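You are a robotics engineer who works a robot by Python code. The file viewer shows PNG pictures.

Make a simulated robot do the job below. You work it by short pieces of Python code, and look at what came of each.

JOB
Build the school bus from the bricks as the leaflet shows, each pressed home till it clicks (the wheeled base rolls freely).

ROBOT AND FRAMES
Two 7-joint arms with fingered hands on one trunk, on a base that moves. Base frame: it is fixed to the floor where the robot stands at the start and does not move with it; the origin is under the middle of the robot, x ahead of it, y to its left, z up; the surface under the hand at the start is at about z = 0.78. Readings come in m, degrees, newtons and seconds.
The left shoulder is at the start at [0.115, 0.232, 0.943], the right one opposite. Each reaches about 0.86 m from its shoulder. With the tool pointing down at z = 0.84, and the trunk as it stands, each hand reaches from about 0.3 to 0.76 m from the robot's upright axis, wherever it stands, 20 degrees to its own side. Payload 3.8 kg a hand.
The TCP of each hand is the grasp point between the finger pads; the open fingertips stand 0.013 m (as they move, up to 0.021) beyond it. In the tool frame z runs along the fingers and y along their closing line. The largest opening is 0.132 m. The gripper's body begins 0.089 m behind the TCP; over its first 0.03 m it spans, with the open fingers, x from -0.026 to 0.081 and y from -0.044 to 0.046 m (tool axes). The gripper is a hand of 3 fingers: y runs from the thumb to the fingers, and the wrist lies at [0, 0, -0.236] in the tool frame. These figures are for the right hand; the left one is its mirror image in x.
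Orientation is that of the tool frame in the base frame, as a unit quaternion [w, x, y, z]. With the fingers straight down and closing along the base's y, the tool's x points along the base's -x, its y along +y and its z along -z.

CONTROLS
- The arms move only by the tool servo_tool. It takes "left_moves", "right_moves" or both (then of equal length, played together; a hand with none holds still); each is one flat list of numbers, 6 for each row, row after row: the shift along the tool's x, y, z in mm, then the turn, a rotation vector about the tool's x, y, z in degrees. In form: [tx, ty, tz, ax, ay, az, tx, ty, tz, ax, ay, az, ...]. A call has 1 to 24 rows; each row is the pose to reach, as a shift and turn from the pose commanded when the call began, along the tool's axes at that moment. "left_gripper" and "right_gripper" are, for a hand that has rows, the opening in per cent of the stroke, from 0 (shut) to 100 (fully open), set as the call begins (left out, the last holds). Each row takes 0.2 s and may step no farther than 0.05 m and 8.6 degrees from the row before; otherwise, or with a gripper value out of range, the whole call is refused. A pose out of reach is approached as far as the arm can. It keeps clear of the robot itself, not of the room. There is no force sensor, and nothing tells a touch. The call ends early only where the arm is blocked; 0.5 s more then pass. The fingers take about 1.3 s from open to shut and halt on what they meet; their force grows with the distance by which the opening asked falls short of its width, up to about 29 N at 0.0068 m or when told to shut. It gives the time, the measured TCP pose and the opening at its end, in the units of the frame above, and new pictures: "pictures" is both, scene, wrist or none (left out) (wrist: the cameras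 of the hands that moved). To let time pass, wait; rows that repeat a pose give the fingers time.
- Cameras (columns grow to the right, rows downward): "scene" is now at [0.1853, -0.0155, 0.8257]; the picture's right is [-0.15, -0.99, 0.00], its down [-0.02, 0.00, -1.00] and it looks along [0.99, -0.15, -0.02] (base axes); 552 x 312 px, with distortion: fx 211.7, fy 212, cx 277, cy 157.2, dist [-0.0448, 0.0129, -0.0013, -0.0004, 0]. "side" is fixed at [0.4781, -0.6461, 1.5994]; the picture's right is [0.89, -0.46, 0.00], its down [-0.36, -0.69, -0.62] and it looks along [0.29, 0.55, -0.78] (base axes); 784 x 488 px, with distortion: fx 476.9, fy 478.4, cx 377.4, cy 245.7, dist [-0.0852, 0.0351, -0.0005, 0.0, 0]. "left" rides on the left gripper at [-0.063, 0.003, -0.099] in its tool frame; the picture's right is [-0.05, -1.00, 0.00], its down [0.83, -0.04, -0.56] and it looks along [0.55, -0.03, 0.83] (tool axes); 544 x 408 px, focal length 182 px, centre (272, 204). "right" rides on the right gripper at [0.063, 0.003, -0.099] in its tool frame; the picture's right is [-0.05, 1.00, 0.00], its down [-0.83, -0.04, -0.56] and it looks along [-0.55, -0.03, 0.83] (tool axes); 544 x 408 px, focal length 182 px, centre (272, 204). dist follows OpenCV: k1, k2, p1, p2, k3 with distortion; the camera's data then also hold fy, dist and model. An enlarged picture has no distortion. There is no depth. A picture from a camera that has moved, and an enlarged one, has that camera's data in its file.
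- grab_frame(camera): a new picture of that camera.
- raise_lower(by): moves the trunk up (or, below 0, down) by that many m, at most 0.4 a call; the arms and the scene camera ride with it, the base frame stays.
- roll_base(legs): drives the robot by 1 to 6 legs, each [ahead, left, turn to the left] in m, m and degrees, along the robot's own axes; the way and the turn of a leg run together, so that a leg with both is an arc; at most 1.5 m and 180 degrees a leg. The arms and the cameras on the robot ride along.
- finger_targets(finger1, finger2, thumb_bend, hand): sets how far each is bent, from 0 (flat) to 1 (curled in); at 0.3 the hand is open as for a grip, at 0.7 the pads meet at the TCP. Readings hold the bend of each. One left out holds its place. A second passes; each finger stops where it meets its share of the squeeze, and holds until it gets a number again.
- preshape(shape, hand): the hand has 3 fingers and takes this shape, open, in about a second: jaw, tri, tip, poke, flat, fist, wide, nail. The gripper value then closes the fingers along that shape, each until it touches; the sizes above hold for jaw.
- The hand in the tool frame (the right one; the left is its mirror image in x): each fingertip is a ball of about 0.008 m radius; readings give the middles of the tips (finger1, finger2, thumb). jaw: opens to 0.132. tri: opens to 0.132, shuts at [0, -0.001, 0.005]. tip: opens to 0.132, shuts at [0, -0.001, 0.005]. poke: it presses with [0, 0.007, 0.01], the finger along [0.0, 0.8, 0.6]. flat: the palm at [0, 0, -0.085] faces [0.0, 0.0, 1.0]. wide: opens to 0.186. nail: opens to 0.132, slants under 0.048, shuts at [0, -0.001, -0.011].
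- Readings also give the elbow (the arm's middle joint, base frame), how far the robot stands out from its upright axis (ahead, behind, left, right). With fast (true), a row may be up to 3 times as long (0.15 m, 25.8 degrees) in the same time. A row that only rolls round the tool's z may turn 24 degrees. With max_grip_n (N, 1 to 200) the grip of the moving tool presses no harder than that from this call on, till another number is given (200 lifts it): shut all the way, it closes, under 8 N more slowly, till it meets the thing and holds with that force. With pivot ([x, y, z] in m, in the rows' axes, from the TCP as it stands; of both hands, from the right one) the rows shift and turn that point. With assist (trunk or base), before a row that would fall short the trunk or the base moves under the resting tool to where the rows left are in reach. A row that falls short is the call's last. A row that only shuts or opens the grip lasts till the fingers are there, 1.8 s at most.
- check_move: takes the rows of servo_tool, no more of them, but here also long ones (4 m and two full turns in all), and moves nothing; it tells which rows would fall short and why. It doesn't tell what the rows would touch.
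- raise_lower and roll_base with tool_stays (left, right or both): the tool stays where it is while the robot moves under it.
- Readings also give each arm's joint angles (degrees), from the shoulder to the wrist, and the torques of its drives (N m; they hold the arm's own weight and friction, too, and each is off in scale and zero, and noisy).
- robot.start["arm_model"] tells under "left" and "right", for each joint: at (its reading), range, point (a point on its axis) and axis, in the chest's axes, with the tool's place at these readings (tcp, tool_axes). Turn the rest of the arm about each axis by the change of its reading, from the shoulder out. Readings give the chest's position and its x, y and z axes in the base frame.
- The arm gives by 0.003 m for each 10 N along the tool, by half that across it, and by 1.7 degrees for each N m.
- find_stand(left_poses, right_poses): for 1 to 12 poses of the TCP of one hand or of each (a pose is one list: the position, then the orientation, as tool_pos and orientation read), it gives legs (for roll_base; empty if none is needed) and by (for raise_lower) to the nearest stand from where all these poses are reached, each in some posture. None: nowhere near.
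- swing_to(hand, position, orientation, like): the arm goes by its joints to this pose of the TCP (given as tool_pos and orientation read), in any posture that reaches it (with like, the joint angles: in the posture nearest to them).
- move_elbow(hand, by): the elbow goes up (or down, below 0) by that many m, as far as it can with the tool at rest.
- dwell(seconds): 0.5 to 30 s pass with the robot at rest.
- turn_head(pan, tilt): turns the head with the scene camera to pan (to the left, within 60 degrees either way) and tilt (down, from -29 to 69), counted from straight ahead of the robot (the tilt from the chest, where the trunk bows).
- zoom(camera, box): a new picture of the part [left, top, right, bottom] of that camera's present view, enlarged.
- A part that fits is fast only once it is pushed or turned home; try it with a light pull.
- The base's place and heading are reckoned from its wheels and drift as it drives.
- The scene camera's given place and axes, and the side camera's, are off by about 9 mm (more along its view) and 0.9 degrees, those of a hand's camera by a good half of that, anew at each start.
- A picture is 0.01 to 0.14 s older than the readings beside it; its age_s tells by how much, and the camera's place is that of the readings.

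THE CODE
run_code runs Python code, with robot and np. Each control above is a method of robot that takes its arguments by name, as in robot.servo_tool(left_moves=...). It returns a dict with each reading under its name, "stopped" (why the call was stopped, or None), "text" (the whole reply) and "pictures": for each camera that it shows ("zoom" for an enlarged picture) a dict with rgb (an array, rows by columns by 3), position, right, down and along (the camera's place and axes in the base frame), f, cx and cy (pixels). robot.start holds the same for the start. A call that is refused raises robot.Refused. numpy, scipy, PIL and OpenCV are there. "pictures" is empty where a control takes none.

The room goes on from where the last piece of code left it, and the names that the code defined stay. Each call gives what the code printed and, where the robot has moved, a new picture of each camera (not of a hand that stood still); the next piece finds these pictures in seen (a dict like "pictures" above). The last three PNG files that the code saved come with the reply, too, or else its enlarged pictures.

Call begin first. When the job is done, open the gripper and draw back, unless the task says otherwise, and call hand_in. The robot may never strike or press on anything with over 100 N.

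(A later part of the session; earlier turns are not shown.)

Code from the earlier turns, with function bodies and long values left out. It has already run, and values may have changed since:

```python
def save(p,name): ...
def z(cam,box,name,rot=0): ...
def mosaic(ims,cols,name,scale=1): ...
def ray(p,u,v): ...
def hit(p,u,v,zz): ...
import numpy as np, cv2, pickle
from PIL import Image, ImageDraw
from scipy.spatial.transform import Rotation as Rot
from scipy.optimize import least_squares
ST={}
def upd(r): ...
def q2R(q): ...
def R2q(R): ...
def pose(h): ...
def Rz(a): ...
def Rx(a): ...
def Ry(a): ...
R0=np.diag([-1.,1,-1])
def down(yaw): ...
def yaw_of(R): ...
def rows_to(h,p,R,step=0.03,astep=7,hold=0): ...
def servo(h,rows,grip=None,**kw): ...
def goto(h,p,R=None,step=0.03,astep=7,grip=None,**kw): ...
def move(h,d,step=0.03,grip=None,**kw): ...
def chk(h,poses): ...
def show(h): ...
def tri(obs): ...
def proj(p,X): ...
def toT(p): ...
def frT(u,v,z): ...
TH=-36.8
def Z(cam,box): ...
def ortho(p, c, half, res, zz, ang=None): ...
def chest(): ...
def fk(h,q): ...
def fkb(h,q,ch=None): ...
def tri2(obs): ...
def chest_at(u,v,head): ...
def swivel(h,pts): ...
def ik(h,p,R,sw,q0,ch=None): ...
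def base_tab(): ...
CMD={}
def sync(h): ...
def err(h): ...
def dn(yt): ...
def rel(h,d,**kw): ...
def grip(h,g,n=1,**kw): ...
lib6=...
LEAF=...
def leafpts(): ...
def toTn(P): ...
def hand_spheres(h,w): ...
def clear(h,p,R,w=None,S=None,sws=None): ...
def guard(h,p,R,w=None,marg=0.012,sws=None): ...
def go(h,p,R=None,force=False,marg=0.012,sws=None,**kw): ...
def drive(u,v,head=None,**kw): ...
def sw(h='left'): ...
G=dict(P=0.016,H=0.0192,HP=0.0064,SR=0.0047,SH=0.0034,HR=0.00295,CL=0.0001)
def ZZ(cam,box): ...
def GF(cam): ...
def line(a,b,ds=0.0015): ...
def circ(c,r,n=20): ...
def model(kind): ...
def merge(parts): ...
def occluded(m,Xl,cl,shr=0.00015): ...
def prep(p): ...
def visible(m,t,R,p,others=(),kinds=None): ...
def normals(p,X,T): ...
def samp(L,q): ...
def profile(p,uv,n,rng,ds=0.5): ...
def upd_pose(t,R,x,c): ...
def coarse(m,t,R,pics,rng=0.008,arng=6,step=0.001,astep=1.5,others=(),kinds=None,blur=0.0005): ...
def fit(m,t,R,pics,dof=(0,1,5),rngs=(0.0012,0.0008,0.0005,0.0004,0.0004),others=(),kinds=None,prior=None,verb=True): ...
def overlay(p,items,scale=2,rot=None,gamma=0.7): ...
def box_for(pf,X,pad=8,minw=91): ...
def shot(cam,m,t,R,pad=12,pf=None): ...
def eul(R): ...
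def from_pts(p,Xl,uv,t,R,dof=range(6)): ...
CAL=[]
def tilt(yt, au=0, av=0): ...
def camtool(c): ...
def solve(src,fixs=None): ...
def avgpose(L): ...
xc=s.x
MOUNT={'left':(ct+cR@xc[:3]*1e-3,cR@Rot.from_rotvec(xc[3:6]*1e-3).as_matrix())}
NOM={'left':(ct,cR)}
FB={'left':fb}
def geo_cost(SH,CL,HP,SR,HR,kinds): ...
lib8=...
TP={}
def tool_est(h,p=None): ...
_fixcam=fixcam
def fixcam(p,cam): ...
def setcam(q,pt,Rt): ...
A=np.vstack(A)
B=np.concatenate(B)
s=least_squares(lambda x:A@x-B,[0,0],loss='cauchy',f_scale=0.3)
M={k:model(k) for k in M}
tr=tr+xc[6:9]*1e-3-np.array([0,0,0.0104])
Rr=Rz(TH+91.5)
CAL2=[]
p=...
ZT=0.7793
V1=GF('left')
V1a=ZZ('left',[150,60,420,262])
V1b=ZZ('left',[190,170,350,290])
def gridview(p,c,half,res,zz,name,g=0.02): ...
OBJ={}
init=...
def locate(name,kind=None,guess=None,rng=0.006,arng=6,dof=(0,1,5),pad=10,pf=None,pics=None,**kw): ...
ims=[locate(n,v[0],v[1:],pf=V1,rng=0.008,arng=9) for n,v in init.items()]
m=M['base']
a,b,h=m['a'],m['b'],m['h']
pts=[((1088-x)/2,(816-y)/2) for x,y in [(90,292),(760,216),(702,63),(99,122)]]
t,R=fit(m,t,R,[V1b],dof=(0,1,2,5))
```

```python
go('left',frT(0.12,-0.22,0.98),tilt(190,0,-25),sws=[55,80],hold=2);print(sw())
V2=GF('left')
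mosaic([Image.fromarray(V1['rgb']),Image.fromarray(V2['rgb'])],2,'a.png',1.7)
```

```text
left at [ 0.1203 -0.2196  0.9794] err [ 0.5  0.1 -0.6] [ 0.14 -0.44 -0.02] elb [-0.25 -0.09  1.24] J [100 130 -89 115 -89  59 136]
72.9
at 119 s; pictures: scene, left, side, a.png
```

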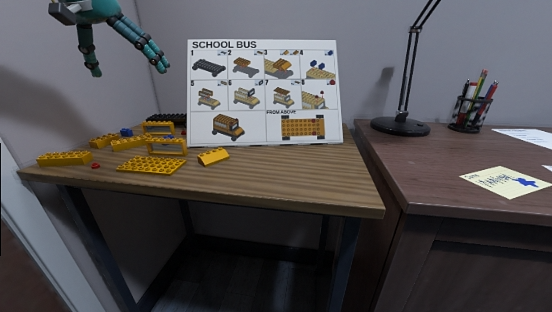

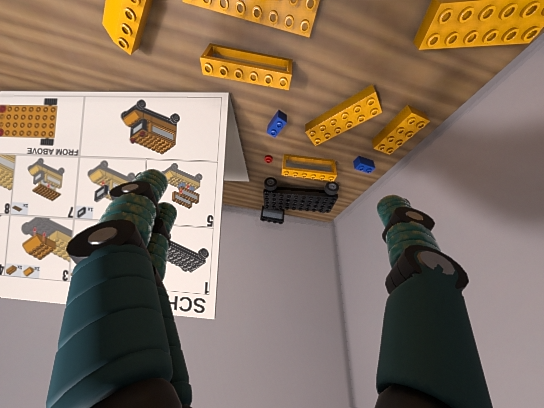

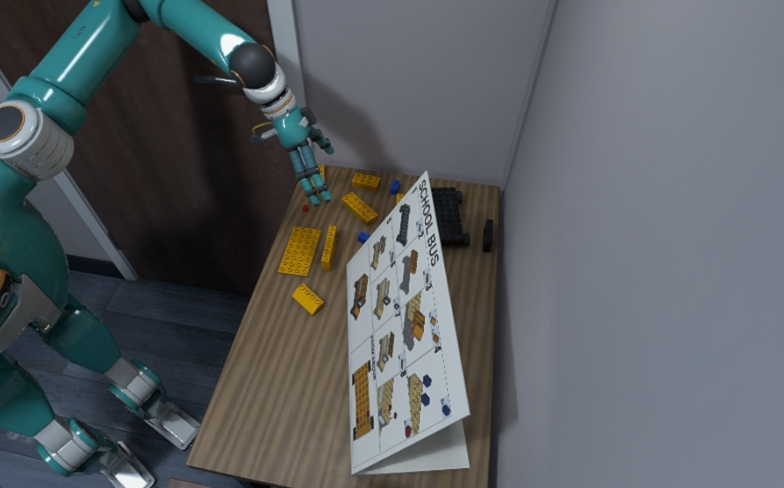

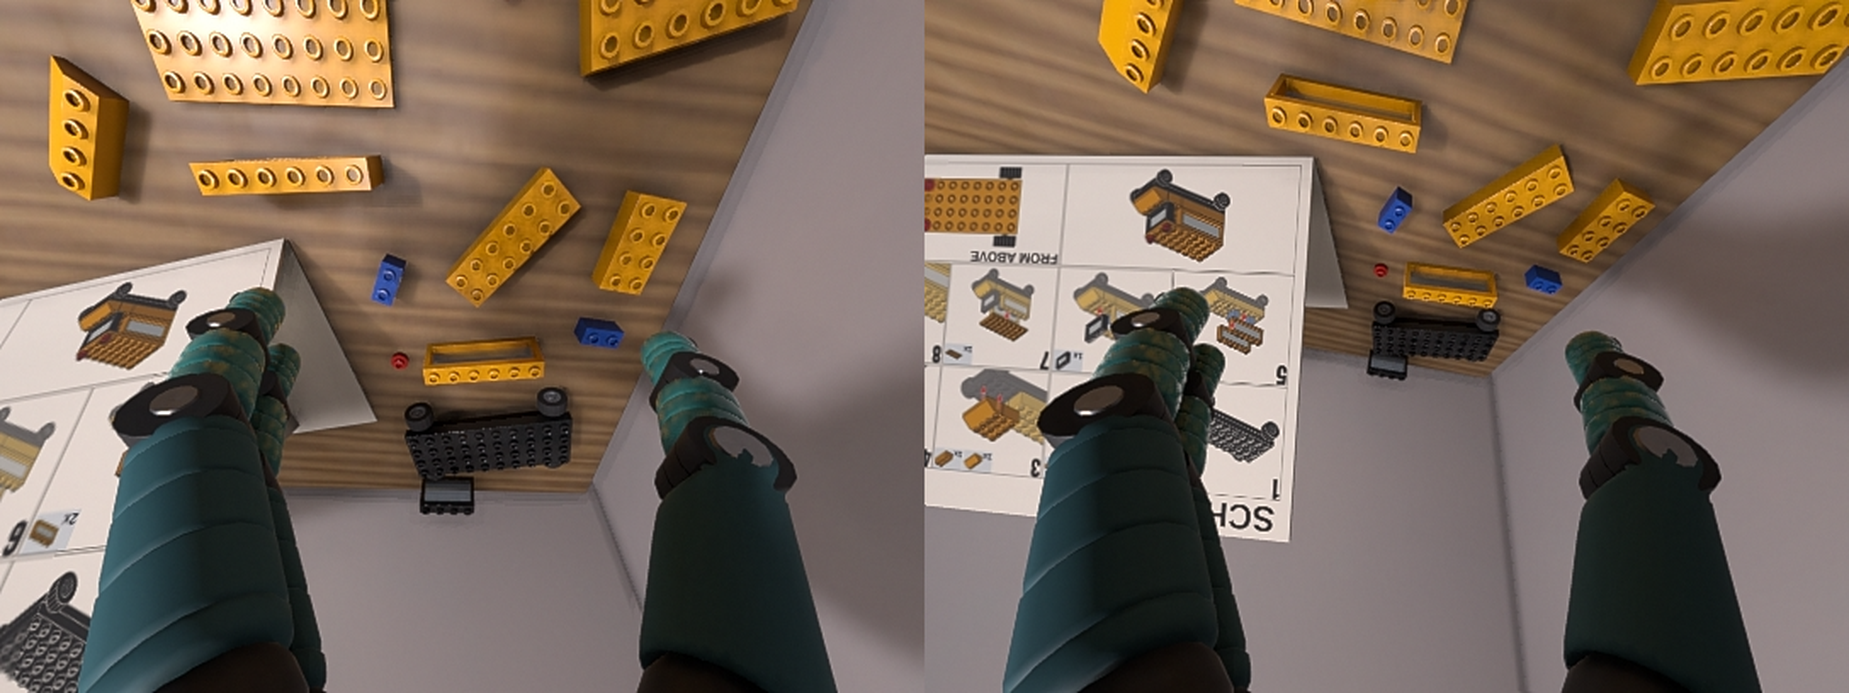

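```python
def linepts(p,pts,rng=4,dark=True):
    g=cv2.GaussianBlur(p['rgb'].astype(np.float32).mean(2),(0,0),1.0);out=[]
    (x0,y0),(x1,y1)=pts
    for y in np.arange(int(y0),int(y1),3):
        x=int(x0+(x1-x0)*(y-y0)/(y1-y0));row=g[y,x-rng:x+rng+1];row=row-np.linspace(row[0],row[-1],len(row));k=int(np.clip(row.argmin(),1,len(row)-2))
        a,b,c=row[k-1:k+2];out.append((p,x-rng+k+0.5*(a-c)/(a-2*b+c+1e-9)+.5,y+.5))
    return out
o1=linepts(V1,[(592/1.7,500/1.7),(636/1.7,598/1.7)]);o2=linepts(V2,[(566/1.7,390/1.7),(597/1.7,680/1.7)])
for o in (o1,o2):
    b=[np.degrees(np.arctan2(*(Rz(-TH)@ray(*x)[1])[[1,0]])) for x in o];print(toT(o[0][0]['position']),np.median(b),np.std(b))
print('wall corner',toT(tri2(o1+o2)))
print('table corner',toT(hit(V1,588/1.7,492/1.7,ZT)),toT(hit(V2,(1490-925)/1.7,377/1.7,ZT)))
print('left edge',toT(hit(V1,800/1.7,30/1.7,ZT)),'back edge',toT(hit(V1,300/1.7,488/1.7,ZT)))
BL=hit(V2,(1313-925)/1.7,157/1.7,ZT+0.003);print('BL',toT(BL),toT(hit(V1,283/1.7,239/1.7,ZT+0.003)),'foot',toT(hit(V1,376/1.7,421/1.7,ZT+0.002)),toT(hit(V2,(1348-925)/1.7,308/1.7,ZT+0.002)))
print('bottom edge',toT(hit(V2,0,154/1.7,ZT+0.003)))
SC=seen['scene']
print('TL',[toT(hit(V2,(1288-925)/1.7,542/1.7,zz)) for zz in (1.035,1.045,1.055)],toT(tri([(V2,(1288-925)/1.7,542/1.7),(SC,187.5,39)])),toT(tri([(V2,(1288-925)/1.7,542/1.7),(seen['side'],427,171)])))
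print('scr',toT(hit(V1,421/1.7,478/1.7,ZT)),toT(hit(V1,473/1.7,478/1.7,ZT)))
ims=[z('side',[470,150,530,210],None)[1],z('scene',[120,70,200,140],None)[1]]
mosaic(ims,2,'b.png',1.3)
```

```text
[ 0.1052 -0.1668  1.0114] 27.630183603033693 0.09475884793845195
[ 0.026  -0.2383  1.0353] 30.26683103463301 0.05533325866257065
wall corner [0.5239 0.0523 0.    ]
table corner [0.479  0.0195 0.7793] [0.4761 0.0218 0.7793]
left edge [0.0457 0.0128 0.7793] back edge [ 0.4875 -0.3541  0.7793]
BL [ 0.1715 -0.2903  0.7823] [ 0.1708 -0.2915  0.7823] foot [ 0.3567 -0.2437  0.7813] [ 0.3577 -0.2432  0.7813]
bottom edge [ 0.2572 -0.6308  0.7823]
TL [array([ 0.0153, -0.2378,  1.035 ]), array([ 0.3207, -0.2539,  1.045 ]), array([ 0.6262, -0.27  ,  1.055 ])] [ 0.2994 -0.2526  1.0427] [ 0.3346 -0.2588  1.0408]
scr [ 0.4586 -0.1984  0.7793] [ 0.4555 -0.1334  0.7793]
at 119 s; pictures: none, as the robot has not moved
```

```python
LEAF.update(BL=np.array([0.171,-0.291,0.78]),BR=np.array([0.272,-0.69,0.78]),TL=np.array([0.305,-0.252,1.045]),TR=np.array([0.41,-0.655,1.045]),KL=np.array([0.33,-0.25,0.78]),KR=np.array([0.44,-0.65,0.78]))
LT=leafpts()
exec(lib6.split('def toTn')[1].join(['def toTn','']).split('def guard')[0].replace("0.52-T[:,0]","0.49-T[:,0]"))
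go('left',frT(0.20,-0.19,0.93),dn(140),grip=70,sws=[55,80])
go('left',frT(0.205,-0.195,0.93),dn(101.8),sws=[55,80]);print(sw())
def drive_check(du,dv,h='left',sws=None):
    p,R=pose(h);S=fkb(h,ST[h+'_joint angles'])[2][1];worst={}
    for s in np.linspace(0,1,11):
        d=Rz(TH)@np.array([du,dv,0])*s
        o,_=clear(h,p+d,R,S=S+d,sws=[sw(h)])
        for k,v in o.items(): worst[k]=min(worst.get(k,9),v)
    return {k:round(float(v),3) for k,v in worst.items() if v<0.08}
def drive_by(du,dv,marg=0.025):
    w=drive_check(du,dv);print('drive clearances',w)
    if w and min(w.values())<marg: raise RuntimeError('drive guard')
    u,v,_=base_tab();drive(u+du,v+dv);print('left',toT(pose('left')[0]),'elb',toT(ST['left_elbow']))
drive_by(0.08,0.06)
```

```text
left at [ 0.1997 -0.1892  0.9293] err [ 0.3  0.8 -0.7] [ 0.16  0.02 -0.13] elb [-0.1  -0.16  1.2 ] J [ 97  99 -90  65 -70  81  60]
left at [ 0.2045 -0.1959  0.9297] err [-0.9 -0.5 -0.3] [ 0.06 -0.1   0.25] elb [-0.09 -0.17  1.2 ] J [ 96  97 -90  63 -70  81  22]
68.8
drive clearances {'hand-wall': 0.075, 'hand-leaf': 0.05, 'arm-wall': 0.072}
base (np.float64(-0.3987), np.float64(-0.5146), -24.300000000000004)
left [ 0.2843 -0.1333  0.9312] elb [-0.0151 -0.1072  1.2036]
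at 125 s; pictures: scene, right, left, side
```

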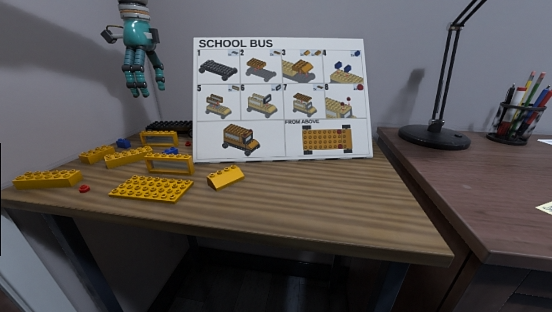

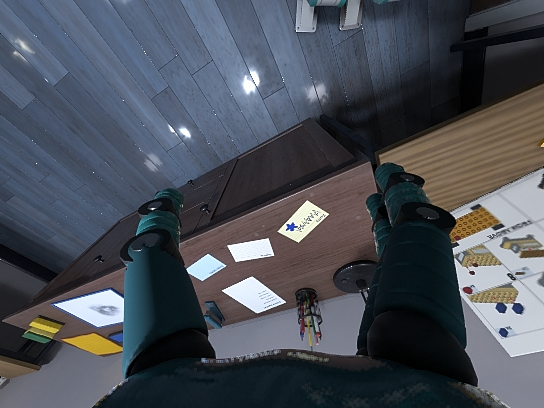

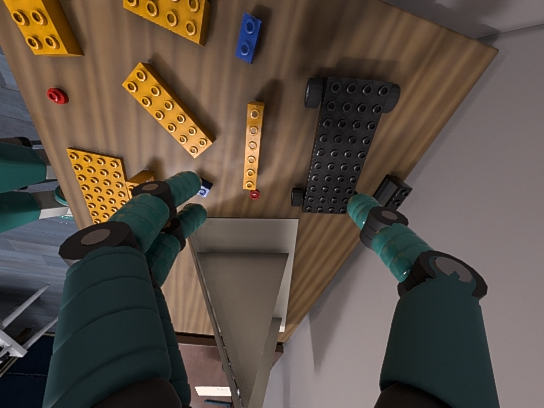

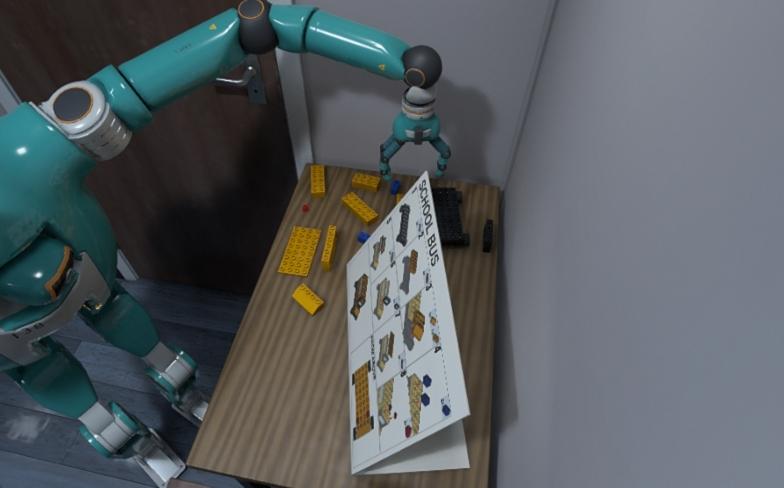

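```python
V3=GF('left');V3z=ZZ('left',[453,5,544,73]);Image.fromarray(V3z['rgb']).save('b.png')
print('table corner',toT(hit(V3,497.5,50,ZT)),'wall corner',toT(tri2([(V3,500,34)]*20+[(V3,540,25.5)]*20+o1+o2)))
drive_by(0.07,0.005)
kind,t,R=OBJ['base']
locate('base',rng=0.007,arng=3,dof=(0,1,2,5)).resize((1088,816)).save('a.png')
```

```text
table corner [0.4815 0.017  0.7793] wall corner [0.5173 0.0485 0.    ]
drive clearances {'hand-wall': 0.067, 'hand-back': 0.072, 'hand-leaf': 0.062, 'arm-wall': 0.066}
base (np.float64(-0.3245), np.float64(-0.5145), -24.6)
left [ 0.3568 -0.1304  0.9286] elb [ 0.0592 -0.1063  1.2029]
fit base n 1191/1656 med 0.21 inl 0.66 sd(mm,mrad) [0.03 0.04 0.12 0.62]
   base [ 0.363  -0.1259  0.799 ] [-78.3   0.    0. ]
at 126 s; pictures: scene, right, left, side, b.png, a.png
```

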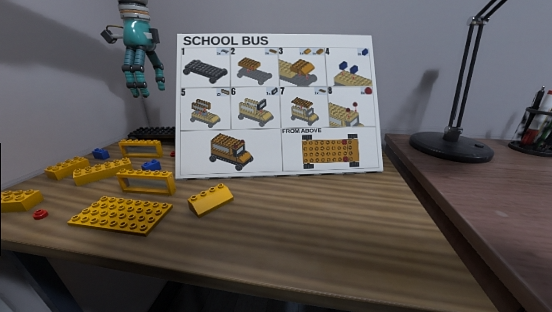

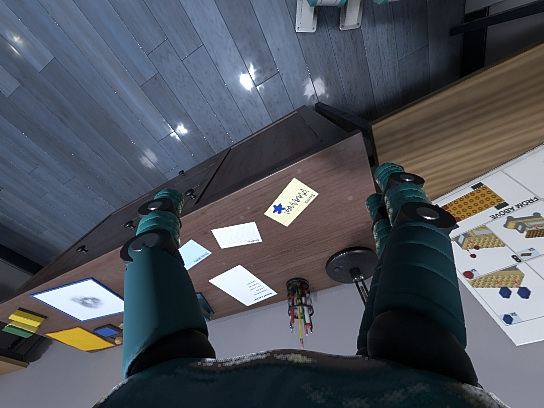

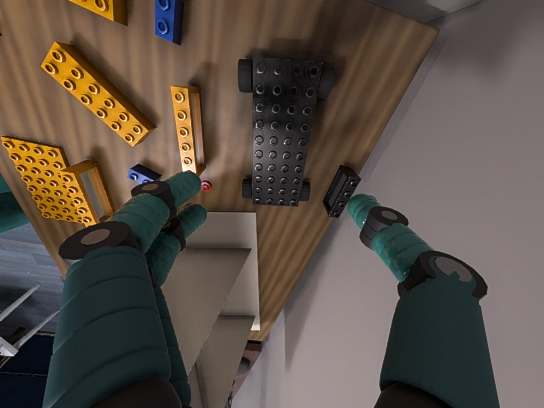

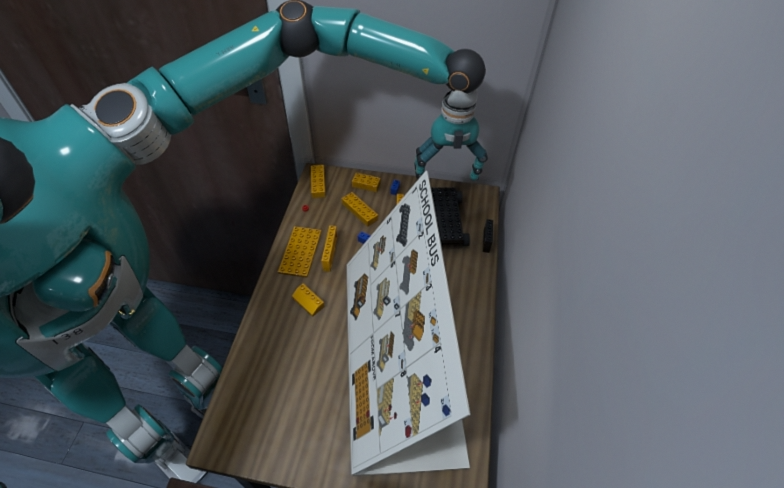

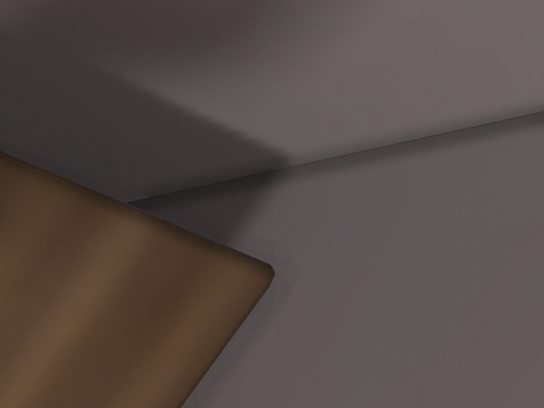

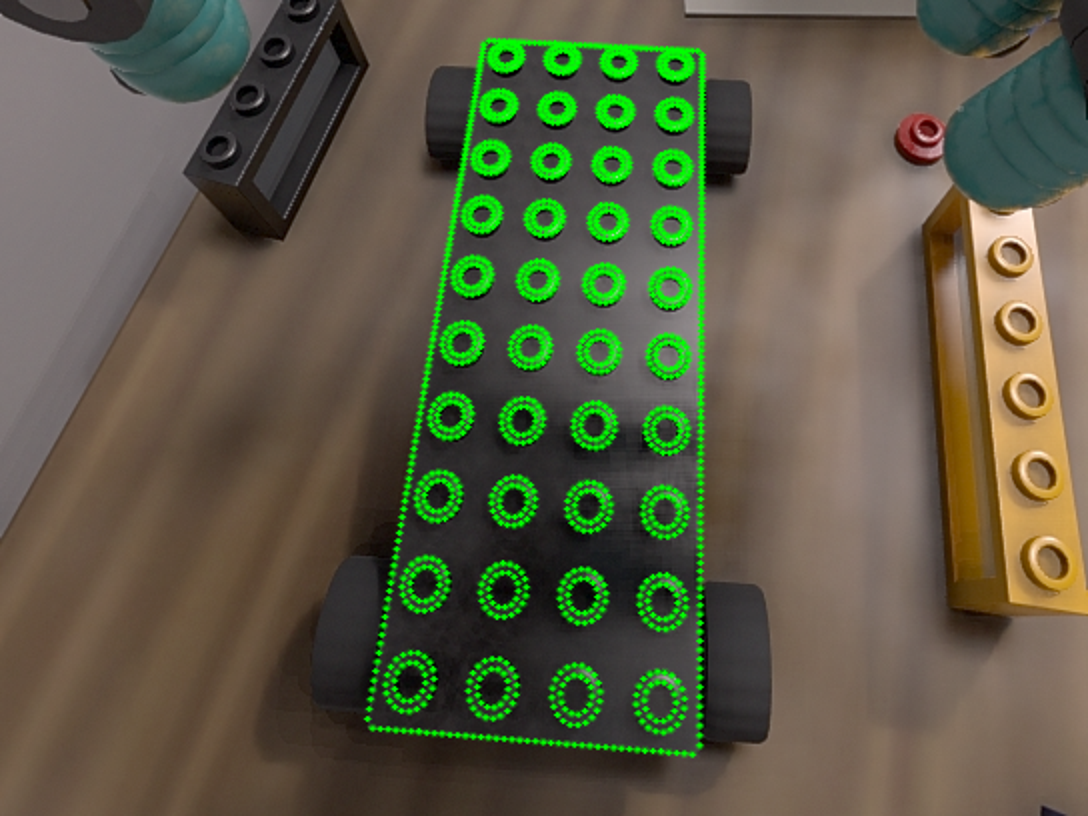

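```python
exec(lib6.split('def toTn')[1].join(['def toTn','']).split('def guard')[0].replace("0.52-T[:,0]","0.512-T[:,0]").replace("0.025-T[:,1]","np.where(T[:,0]<0.07,0.025,0.038)-T[:,1]"))
lib9=r'''
SWS=[55,80]
def reach(h,p,R,tol=0.0007,atol=0.3,n=3,step=0.02,**kw):
    p=np.array(p,float);kw.setdefault('sws',SWS if h=='left' else None)
    for i in range(n+1):
        pe,Re=tool_est(h);d=p-pe;dR=R@Re.T;a=np.degrees(Rot.from_matrix(dR).magnitude())
        if (np.linalg.norm(d)<tol and a<atol) or i==n: break
        if np.linalg.norm(d)>0.03 or a>10: go(h,p,R,step=step,quiet=True,hold=2,**kw)
        else: go(h,CMD[h][0]+d,dR@CMD[h][1],step=min(step,0.01),quiet=True,hold=2,**kw)
    print(h,'at',toT(pe),'off',(-d*1000).round(1),round(a,2),'n',i,'elb',toT(ST[h+'_elbow']).round(2),'J',np.round(ST[h+'_joint angles']).astype(int))
def tyaw(R): return eul(R)[0]
def inhand(name,h='left'):
    kind,t,R=OBJ[name];pt,Rt=tool_est(h);HOLD[name]=(Rt.T@(t-pt),Rt.T@R)
def carried(name,h='left'):
    pt,Rt=tool_est(h);tl,Rl=HOLD[name];OBJ[name]=(OBJ[name][0],pt+Rt@tl,Rt@Rl)
HOLD={}
'''
exec(lib9)
_,t,R=OBJ['base'];Rg=dn(tyaw(R)+180)
reach('left',[t[0],t[1],0.86],Rg)
locate('base',rng=0.003,arng=1.5,dof=(0,1,2,5))
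_,t,R=OBJ['base'];Rg=dn(tyaw(R)+180)
reach('left',[t[0],t[1],0.8095],Rg,step=0.012)
z('scene',[120,90,220,160],'a.png')
```

```text
left at [ 0.3619 -0.127   0.8587] off [-1.6 -0.2 -1.3] 0.35 n 3 elb [ 0.07 -0.11  1.18] J [ 88  93 -91  61 -67  72  20]
fit base n 1194/1644 med 0.20 inl 0.69 sd(mm,mrad) [0.03 0.03 0.08 0.57]
   base [ 0.3623 -0.1264  0.7981] [-78.31   0.     0.  ]
left at [ 0.3631 -0.127   0.8092] off [ 0.3 -0.8 -0.3] 0.28 n 3 elb [ 0.09 -0.12  1.15] J [ 82  89 -91  57 -65  67  18]
at 132 s; pictures: scene, left, side, a.png
```

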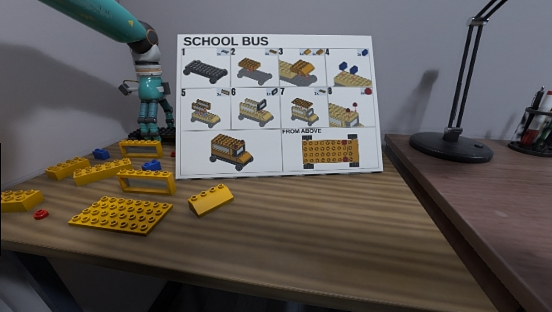

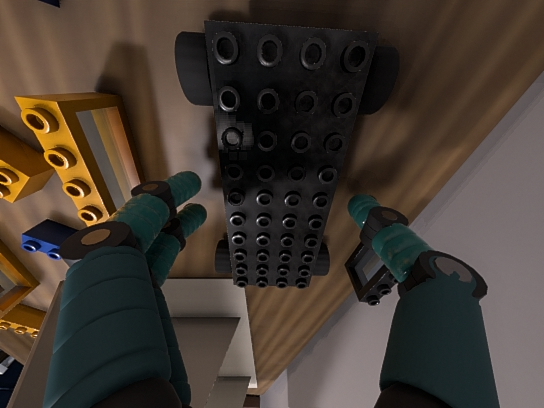

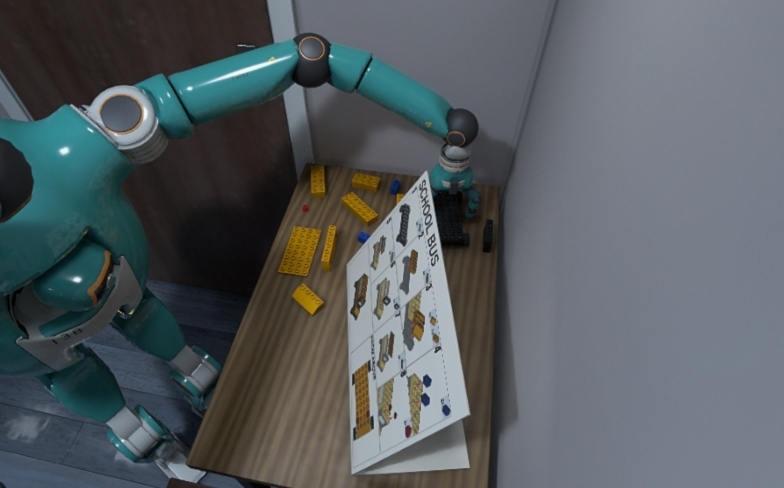

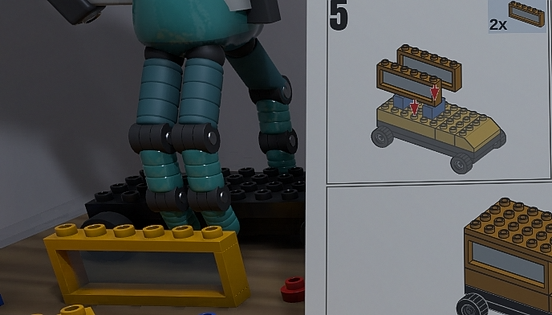

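```python
grip('left',52)
grip('left',0,n=2,max_grip_n=20)
inhand('base');print(HOLD['base'][0])
rel('left',[0,0,0.02],step=0.007,sws=SWS)
rel('left',[0,0,0.05],step=0.015,sws=SWS)
print(ST['left_width'],ST['left_fingertips'])
carried('base')
def show_hold(name):
    tl,Rl=HOLD[name];print('   in hand',name,(tl*1000).round(1),Rot.from_matrix(R0@Rl).as_euler('ZYX',degrees=True).round(2))
im=locate('base',rng=0.003,arng=3,dof=range(6));inhand('base');show_hold('base');im.resize((1088,816)).save('a.png')
```

```text
width 0.0681 tips [[-0.0122, 0.0419, 0.0048], [0.0121, 0.0428, 0.0052], [-0.0004, -0.0427, 0.0036]]
width 0.0578 tips [[-0.0129, 0.0366, 0.0053], [0.0118, 0.0373, 0.0052], [-0.0003, -0.038, 0.0045]]
[-0.0007  0.0007  0.011 ]
left at [ 0.3639 -0.1253  0.8303] err [1.5 2.1 1.8] [ 0.1  -0.34  0.21] elb [ 0.08 -0.12  1.16] J [ 84  91 -90  59 -66  69  19]
left at [ 0.3618 -0.1241  0.8809] err [0.6 4.3 2.4] [-0.06 -0.31  0.36] elb [ 0.07 -0.11  1.18] J [ 89  94 -88  60 -68  75  20]
0.0578 [[-0.0129, 0.0366, 0.0053], [0.0118, 0.0373, 0.0052], [-0.0003, -0.038, 0.0045]]
fit base n 1125/1594 med 0.23 inl 0.66 sd(mm,mrad) [0.04 0.03 0.05 1.48 2.33 0.58]
   base [ 0.3628 -0.1234  0.8696] [-77.84  -0.25   0.86]
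   in hand base [-1.2 -0.  10.9] [-179.83   -0.26    0.62]
at 137 s; pictures: scene, left, side, a.png
```

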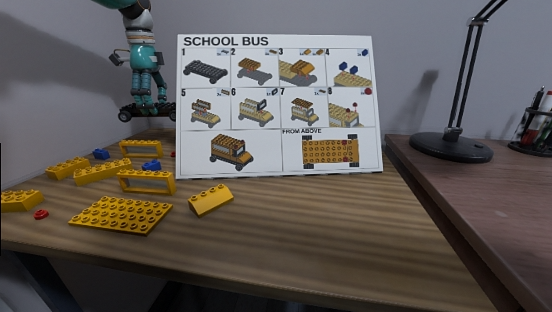

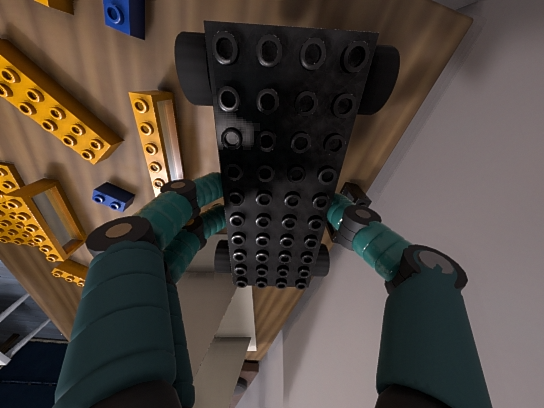

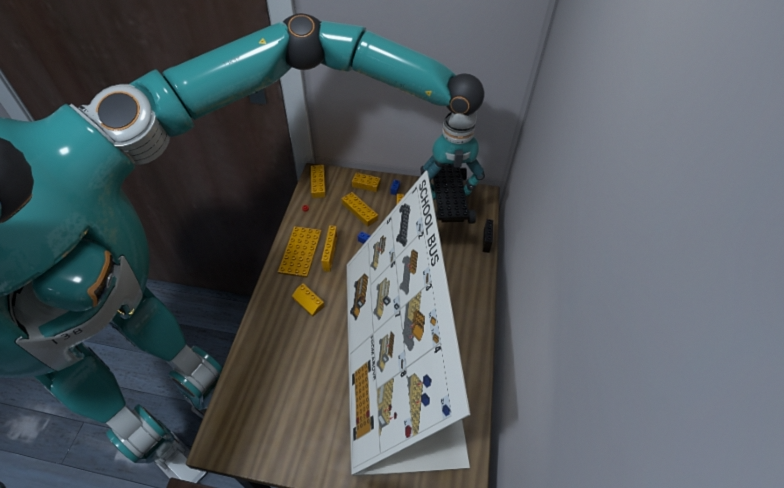

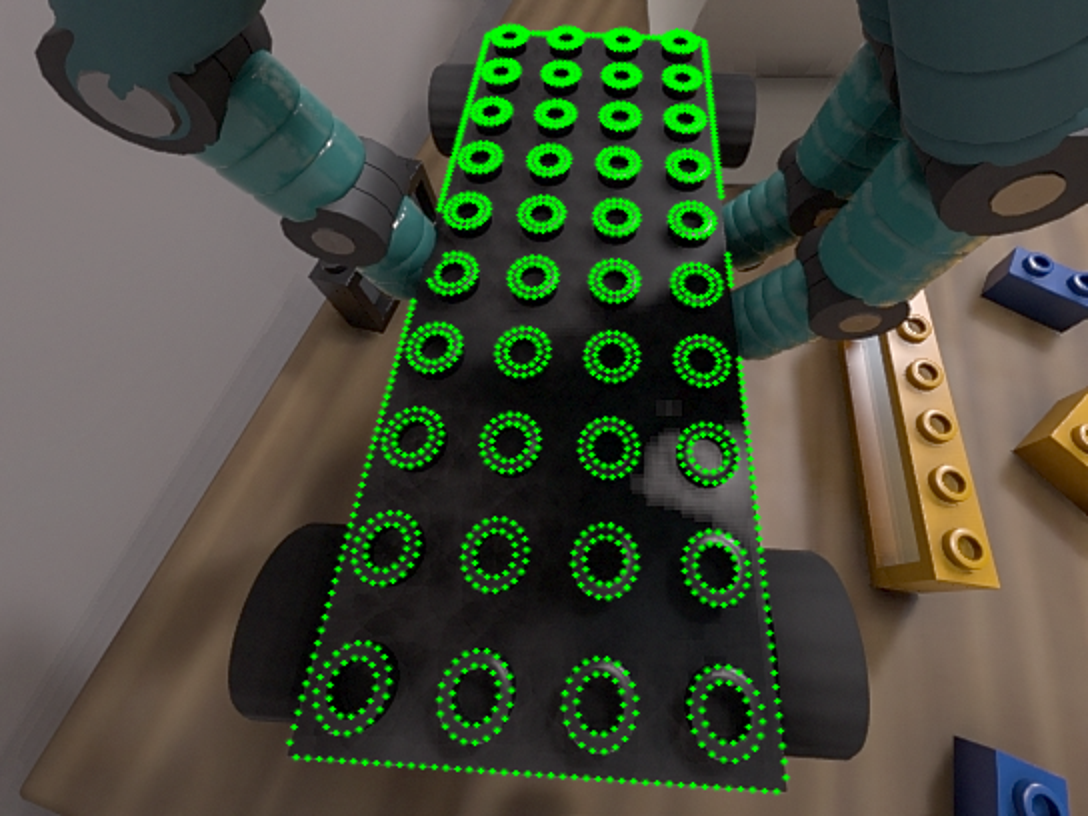

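```python
drive_by(-0.26,0.0)
drive_by(0.0,-0.10)
print(ST['left_width'])
go('left',frT(0.075,-0.36,0.885),dn(95),sws=SWS,step=0.02)
print(ST['left_width'])
```

```text
drive clearances {'hand-wall': 0.076, 'hand-leaf': 0.069, 'arm-wall': 0.074}
base (np.float64(-0.5919), np.float64(-0.5121), -24.200000000000003)
left [ 0.0937 -0.1257  0.8825] elb [-0.1992 -0.1137  1.1832]
drive clearances {'hand-wall': 0.078, 'arm-wall': 0.074}
base (np.float64(-0.5916), np.float64(-0.6194), -24.6)
left [ 0.0956 -0.2293  0.8803] elb [-0.197  -0.2153  1.1792]
0.0578
left at [ 0.0737 -0.3589  0.8847] err [-0.4  1.7 -0.3] [0.04 0.16 0.21] elb [-0.19 -0.23  1.19] J [ 93  92 -85  80 -76  76  37]
0.0578
at 142 s; pictures: scene, right, left, side
```

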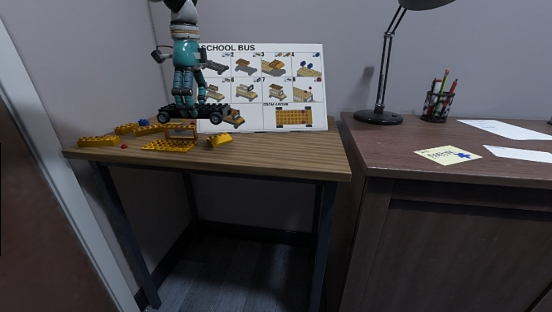

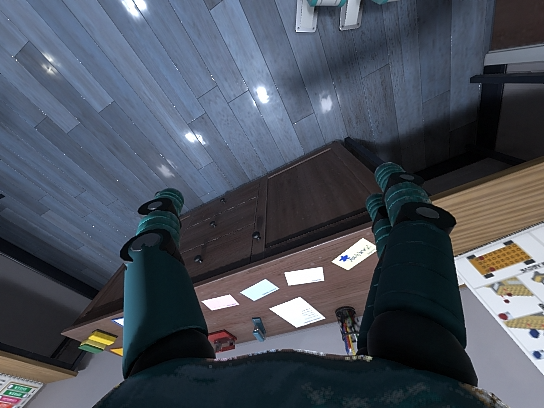

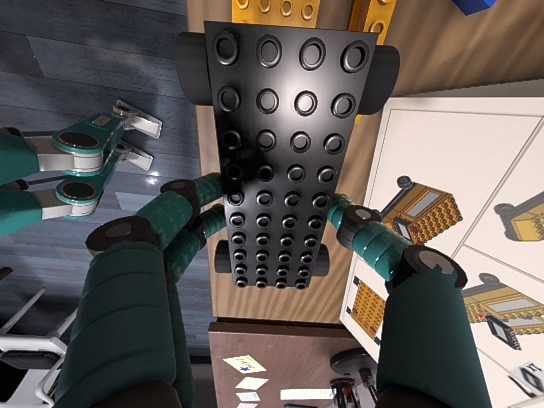

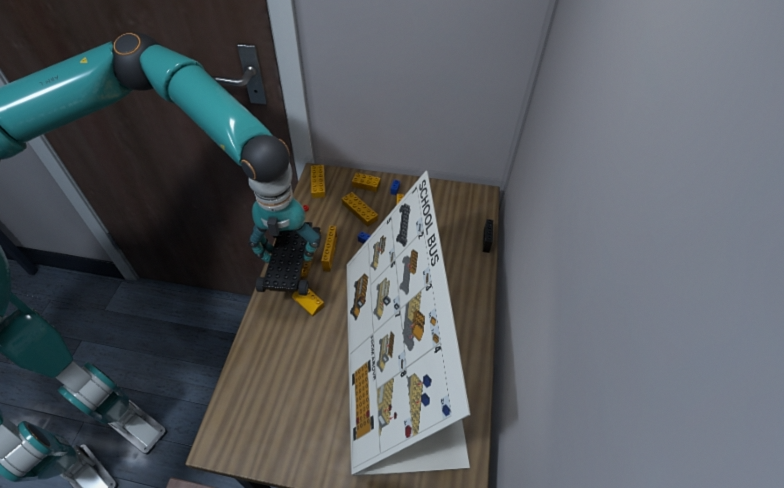

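```python
go('left',frT(0.10,-0.54,0.87),dn(90),sws=SWS,step=0.02)
tl,Rl=HOLD['base'];zb=ZT+0.032-0.0128
reach('left',frT(0.10,-0.54,zb+tl[2]+0.008),dn(90),tol=0.0015,step=0.012)
rel('left',[0,0,-0.009],step=0.003,hold=2,sws=SWS)
carried('base');print(toT(OBJ['base'][1]))
grip('left',55);grip('left',70)
rel('left',[0,0,0.05],step=0.015,hold=2,sws=SWS)
OBJ['base']=('base',np.r_[OBJ['base'][1][:2],zb],Rz(TH+tyaw(OBJ['base'][2])))
im=locate('base',rng=0.006,arng=3,dof=range(6));im.resize((1088,816)).save('a.png')
```

```text
left at [ 0.101  -0.5398  0.8724] err [ 0.9 -0.4  2.4] [-0.21  0.15  0.29] elb [-0.12 -0.35  1.16] J [100  67 -85  68 -79  79  46]
left at [ 0.1006 -0.5403  0.8175] off [ 0.3 -0.6  0.1] 0.29 n 2 elb [-0.12 -0.36  1.13] J [ 95  64 -86  66 -81  74  46]
left at [ 0.1005 -0.5406  0.8086] err [0.5 1.2 0.3] [0.05 0.18 0.04] elb [-0.12 -0.35  1.13] J [ 94  64 -86  65 -81  73  46]
[ 0.1006 -0.5397  0.798 ]
width 0.072 tips [[-0.0118, 0.0444, 0.0047], [0.0122, 0.044, 0.0048], [0.0005, -0.046, 0.0034]]
width 0.092 tips [[-0.0113, 0.0548, 0.0061], [0.0116, 0.052, 0.0052], [0.0002, -0.0556, 0.0037]]
left at [ 0.0997 -0.5397  0.8591] err [0.4 2.4 0.8] [-0.05  0.12  0.04] elb [-0.12 -0.35  1.16] J [100  67 -87  68 -79  77  47]
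fit base n 1130/1644 med 0.24 inl 0.61 sd(mm,mrad) [0.05 0.05 0.09 2.48 2.93 0.65]
   base [ 0.1017 -0.539   0.7985] [-89.98  -0.22  -0.13]
at 152 s; pictures: scene, left, side, a.png
```

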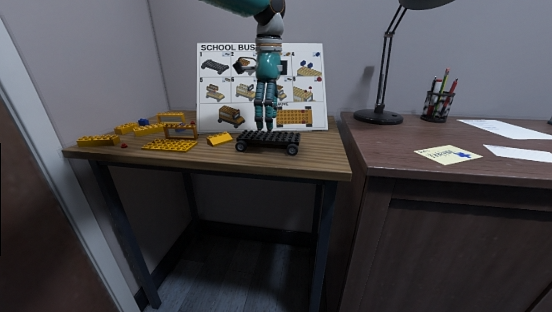

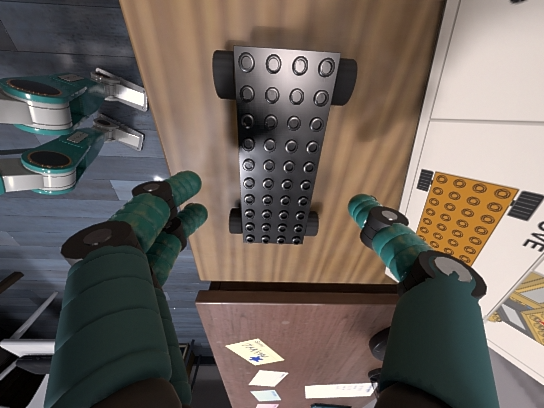

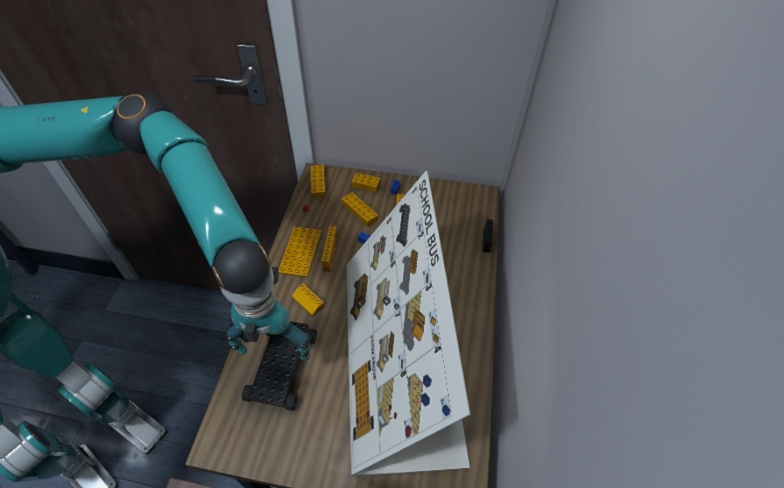

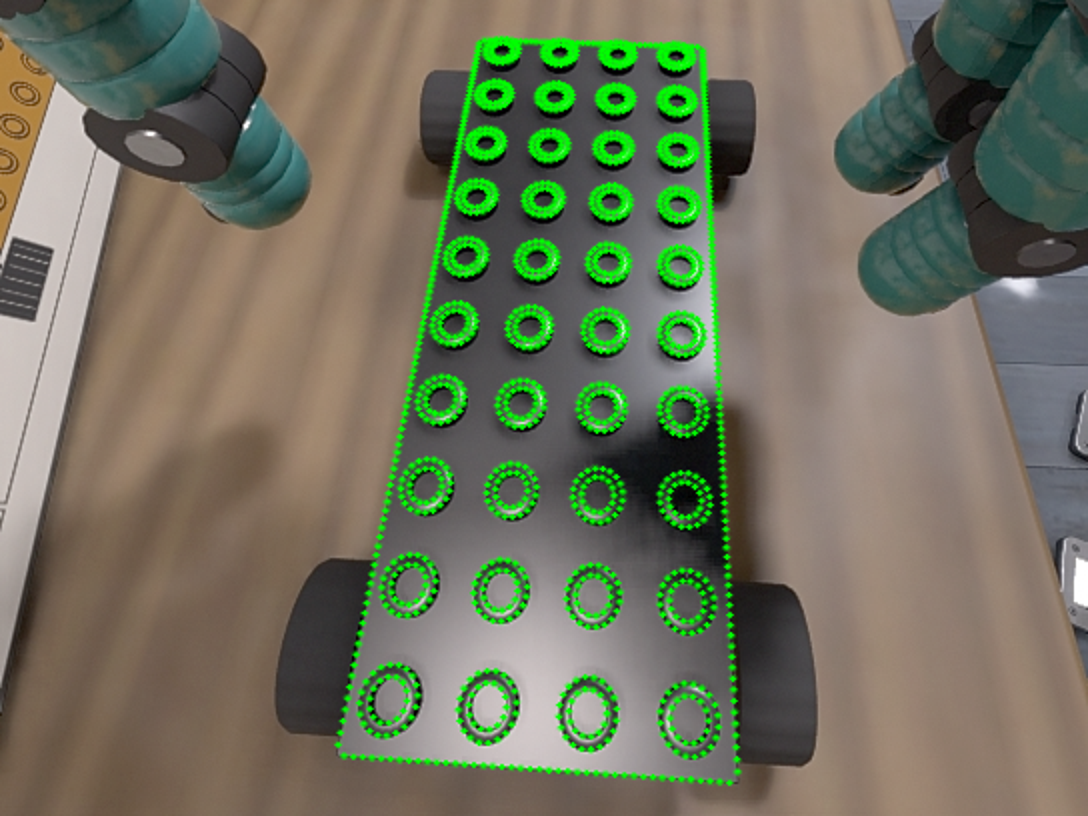

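```python
rel('left',[0,0,0.03],sws=SWS)
drive(-0.48,-0.585,tool_stays='left');show('left')
reach('left',frT(0.10,-0.53,0.85),dn(90),tol=0.002)
locate('base',rng=0.007,arng=3,dof=(0,1,2,5))
_,tb,Rb=OBJ['base'];mb=M['base']
def vis_tool():
    p=shot('left',mb,tb,Rb,pad=4)
    t,R=coarse(mb,tb,Rb,[p],rng=0.002,arng=0)
    t,R=fit(mb,t,R,[p],dof=(0,1,2,5),verb=False,rngs=(0.001,0.0006,0.0004,0.0004))
    pt,Rt=p['tool'];dR=Rb@R.T
    return tb+dR@(pt-t),pt,tyaw(dR@Rt@R0)
c0=CMD['left'][0].copy();v0=None
for d in [(0,0,0),(0,0,0),(.5,0,0),(1,0,0),(2,0,0),(1.5,0,0),(1,0,0),(0,0,0),(0,.5,0),(0,1,0),(0,2,0),(0,1,0),(0,0,0),(0,0,-1),(0,0,-3),(0,0,-8),(0,0,-3),(0,0,0)]:
    go('left',c0+Rz(TH)@np.array(d)*1e-3,hold=2,quiet=True,sws=SWS,step=0.002)
    v,pt,yw=vis_tool()
    if v0 is None: v0=v
    print(d,'vis',(Rz(-TH)@(v-v0)*1000).round(2),'est',(Rz(-TH)@(pt-v0)*1000).round(2),yw,sw(),ST['chest position'])
```

```text
left at [ 0.0986 -0.5419  0.8896] err [-1.8  1.3  1.3] [-0.05  0.12  0.04] elb [-0.12 -0.35  1.17] J [103  68 -86  69 -78  81  47]
base (np.float64(-0.4857), np.float64(-0.5776), -24.300000000000004)
left p [ 0.4829 -0.2196  0.8899] tab [ 0.0976 -0.5397  0.8899] yaw 53.0 z [ 0.001  0.003 -1.   ] w 0.0921 J [103.5, 75.0, -85.9, 99.3, -82.0, 78.0, 70.3] elb(tab) [-0.0261 -0.275   1.1847]
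left at [ 0.1001 -0.5296  0.8501] off [0.3 0.2 0.1] 0.28 n 1 elb [-0.03 -0.27  1.17] J [ 99  75 -87  99 -85  74  70]
fit base n 1129/1639 med 0.22 inl 0.60 sd(mm,mrad) [0.03 0.05 0.08 0.61]
   base [ 0.103  -0.5406  0.7985] [-90.1   -0.22  -0.13]
(0, 0, 0) vis [0. 0. 0.] est [-0.11  0.15 -0.06] 89.78 74.0 [0.0032, 0.0758, 1.1271]
(0, 0, 0) vis [ 0.04 -0.    0.04] est [-0.11  0.15 -0.03] 89.79 74.0 [0.0032, 0.0758, 1.1271]
(0.5, 0, 0) vis [ 0.   -0.01 -0.01] est [-0.11  0.15 -0.06] 89.78 74.0 [0.0032, 0.0758, 1.1271]
(1, 0, 0) vis [ 1.18 -0.76  0.05] est [ 0.17 -0.59 -0.12] 89.76 74.0 [0.0032, 0.0758, 1.1271]
(2, 0, 0) vis [ 2.4  -1.62  0.15] est [ 2.05 -0.76 -0.69] 89.78 74.0 [0.0032, 0.0758, 1.1271]
(1.5, 0, 0) vis [ 2.41 -1.67 -0.97] est [ 1.87 -0.94 -1.09] 89.77 74.0 [0.0032, 0.0758, 1.1271]
(1, 0, 0) vis [ 1.31 -1.95 -0.95] est [ 0.59 -1.14 -1.68] 89.75 74.0 [0.0032, 0.0758, 1.1271]
(0, 0, 0) vis [ 0.17 -1.14 -0.91] est [-0.37 -0.75 -1.26] 89.78 74.0 [0.0032, 0.0758, 1.1271]
(0, 0.5, 0) vis [ 0.21 -1.15 -1.04] est [-0.33 -0.75 -1.26] 89.8 74.0 [0.0032, 0.0757, 1.1271]
(0, 1, 0) vis [-0.04 -0.12 -0.96] est [-0.25  0.59 -0.84] 89.78 73.9 [0.0032, 0.0758, 1.1271]
(0, 2, 0) vis [-0.   -0.05 -0.93] est [-0.33  0.82 -1.1 ] 89.78 73.9 [0.0032, 0.0757, 1.1271]
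(0, 1, 0) vis [ 0.03 -0.09  0.09] est [-0.23  0.07 -0.11] 89.77 74.0 [0.0032, 0.0757, 1.1271]
(0, 0, 0) vis [ 0.04 -0.12 -0.08] est [-0.26  0.17 -0.15] 89.78 74.0 [0.0032, 0.0758, 1.1271]
(0, 0, -1) vis [ 0.06 -0.68 -1.5 ] est [-0.72 -0.38 -1.63] 89.77 73.9 [0.0032, 0.0758, 1.1271]
(0, 0, -3) vis [ 0.08 -0.55 -3.12] est [-0.63 -0.48 -3.59] 89.79 73.9 [0.0032, 0.0757, 1.1271]
(0, 0, -8) vis [ 0.24 -1.98 -8.47] est [-0.35 -1.4  -8.61] 89.79 73.8 [0.0032, 0.0758, 1.1271]
(0, 0, -3) vis [ 0.08 -1.88 -4.1 ] est [-0.11 -1.43 -4.32] 89.77 74.0 [0.0032, 0.0758, 1.1271]
(0, 0, 0) vis [ 0.07 -1.84 -1.45] est [-0.38 -1.46 -2.13] 89.8 74.1 [0.0032, 0.0758, 1.1271]
at 171 s; pictures: scene, right, left, side, 306_zoom.png, 309_zoom.png, 312_zoom.png
```

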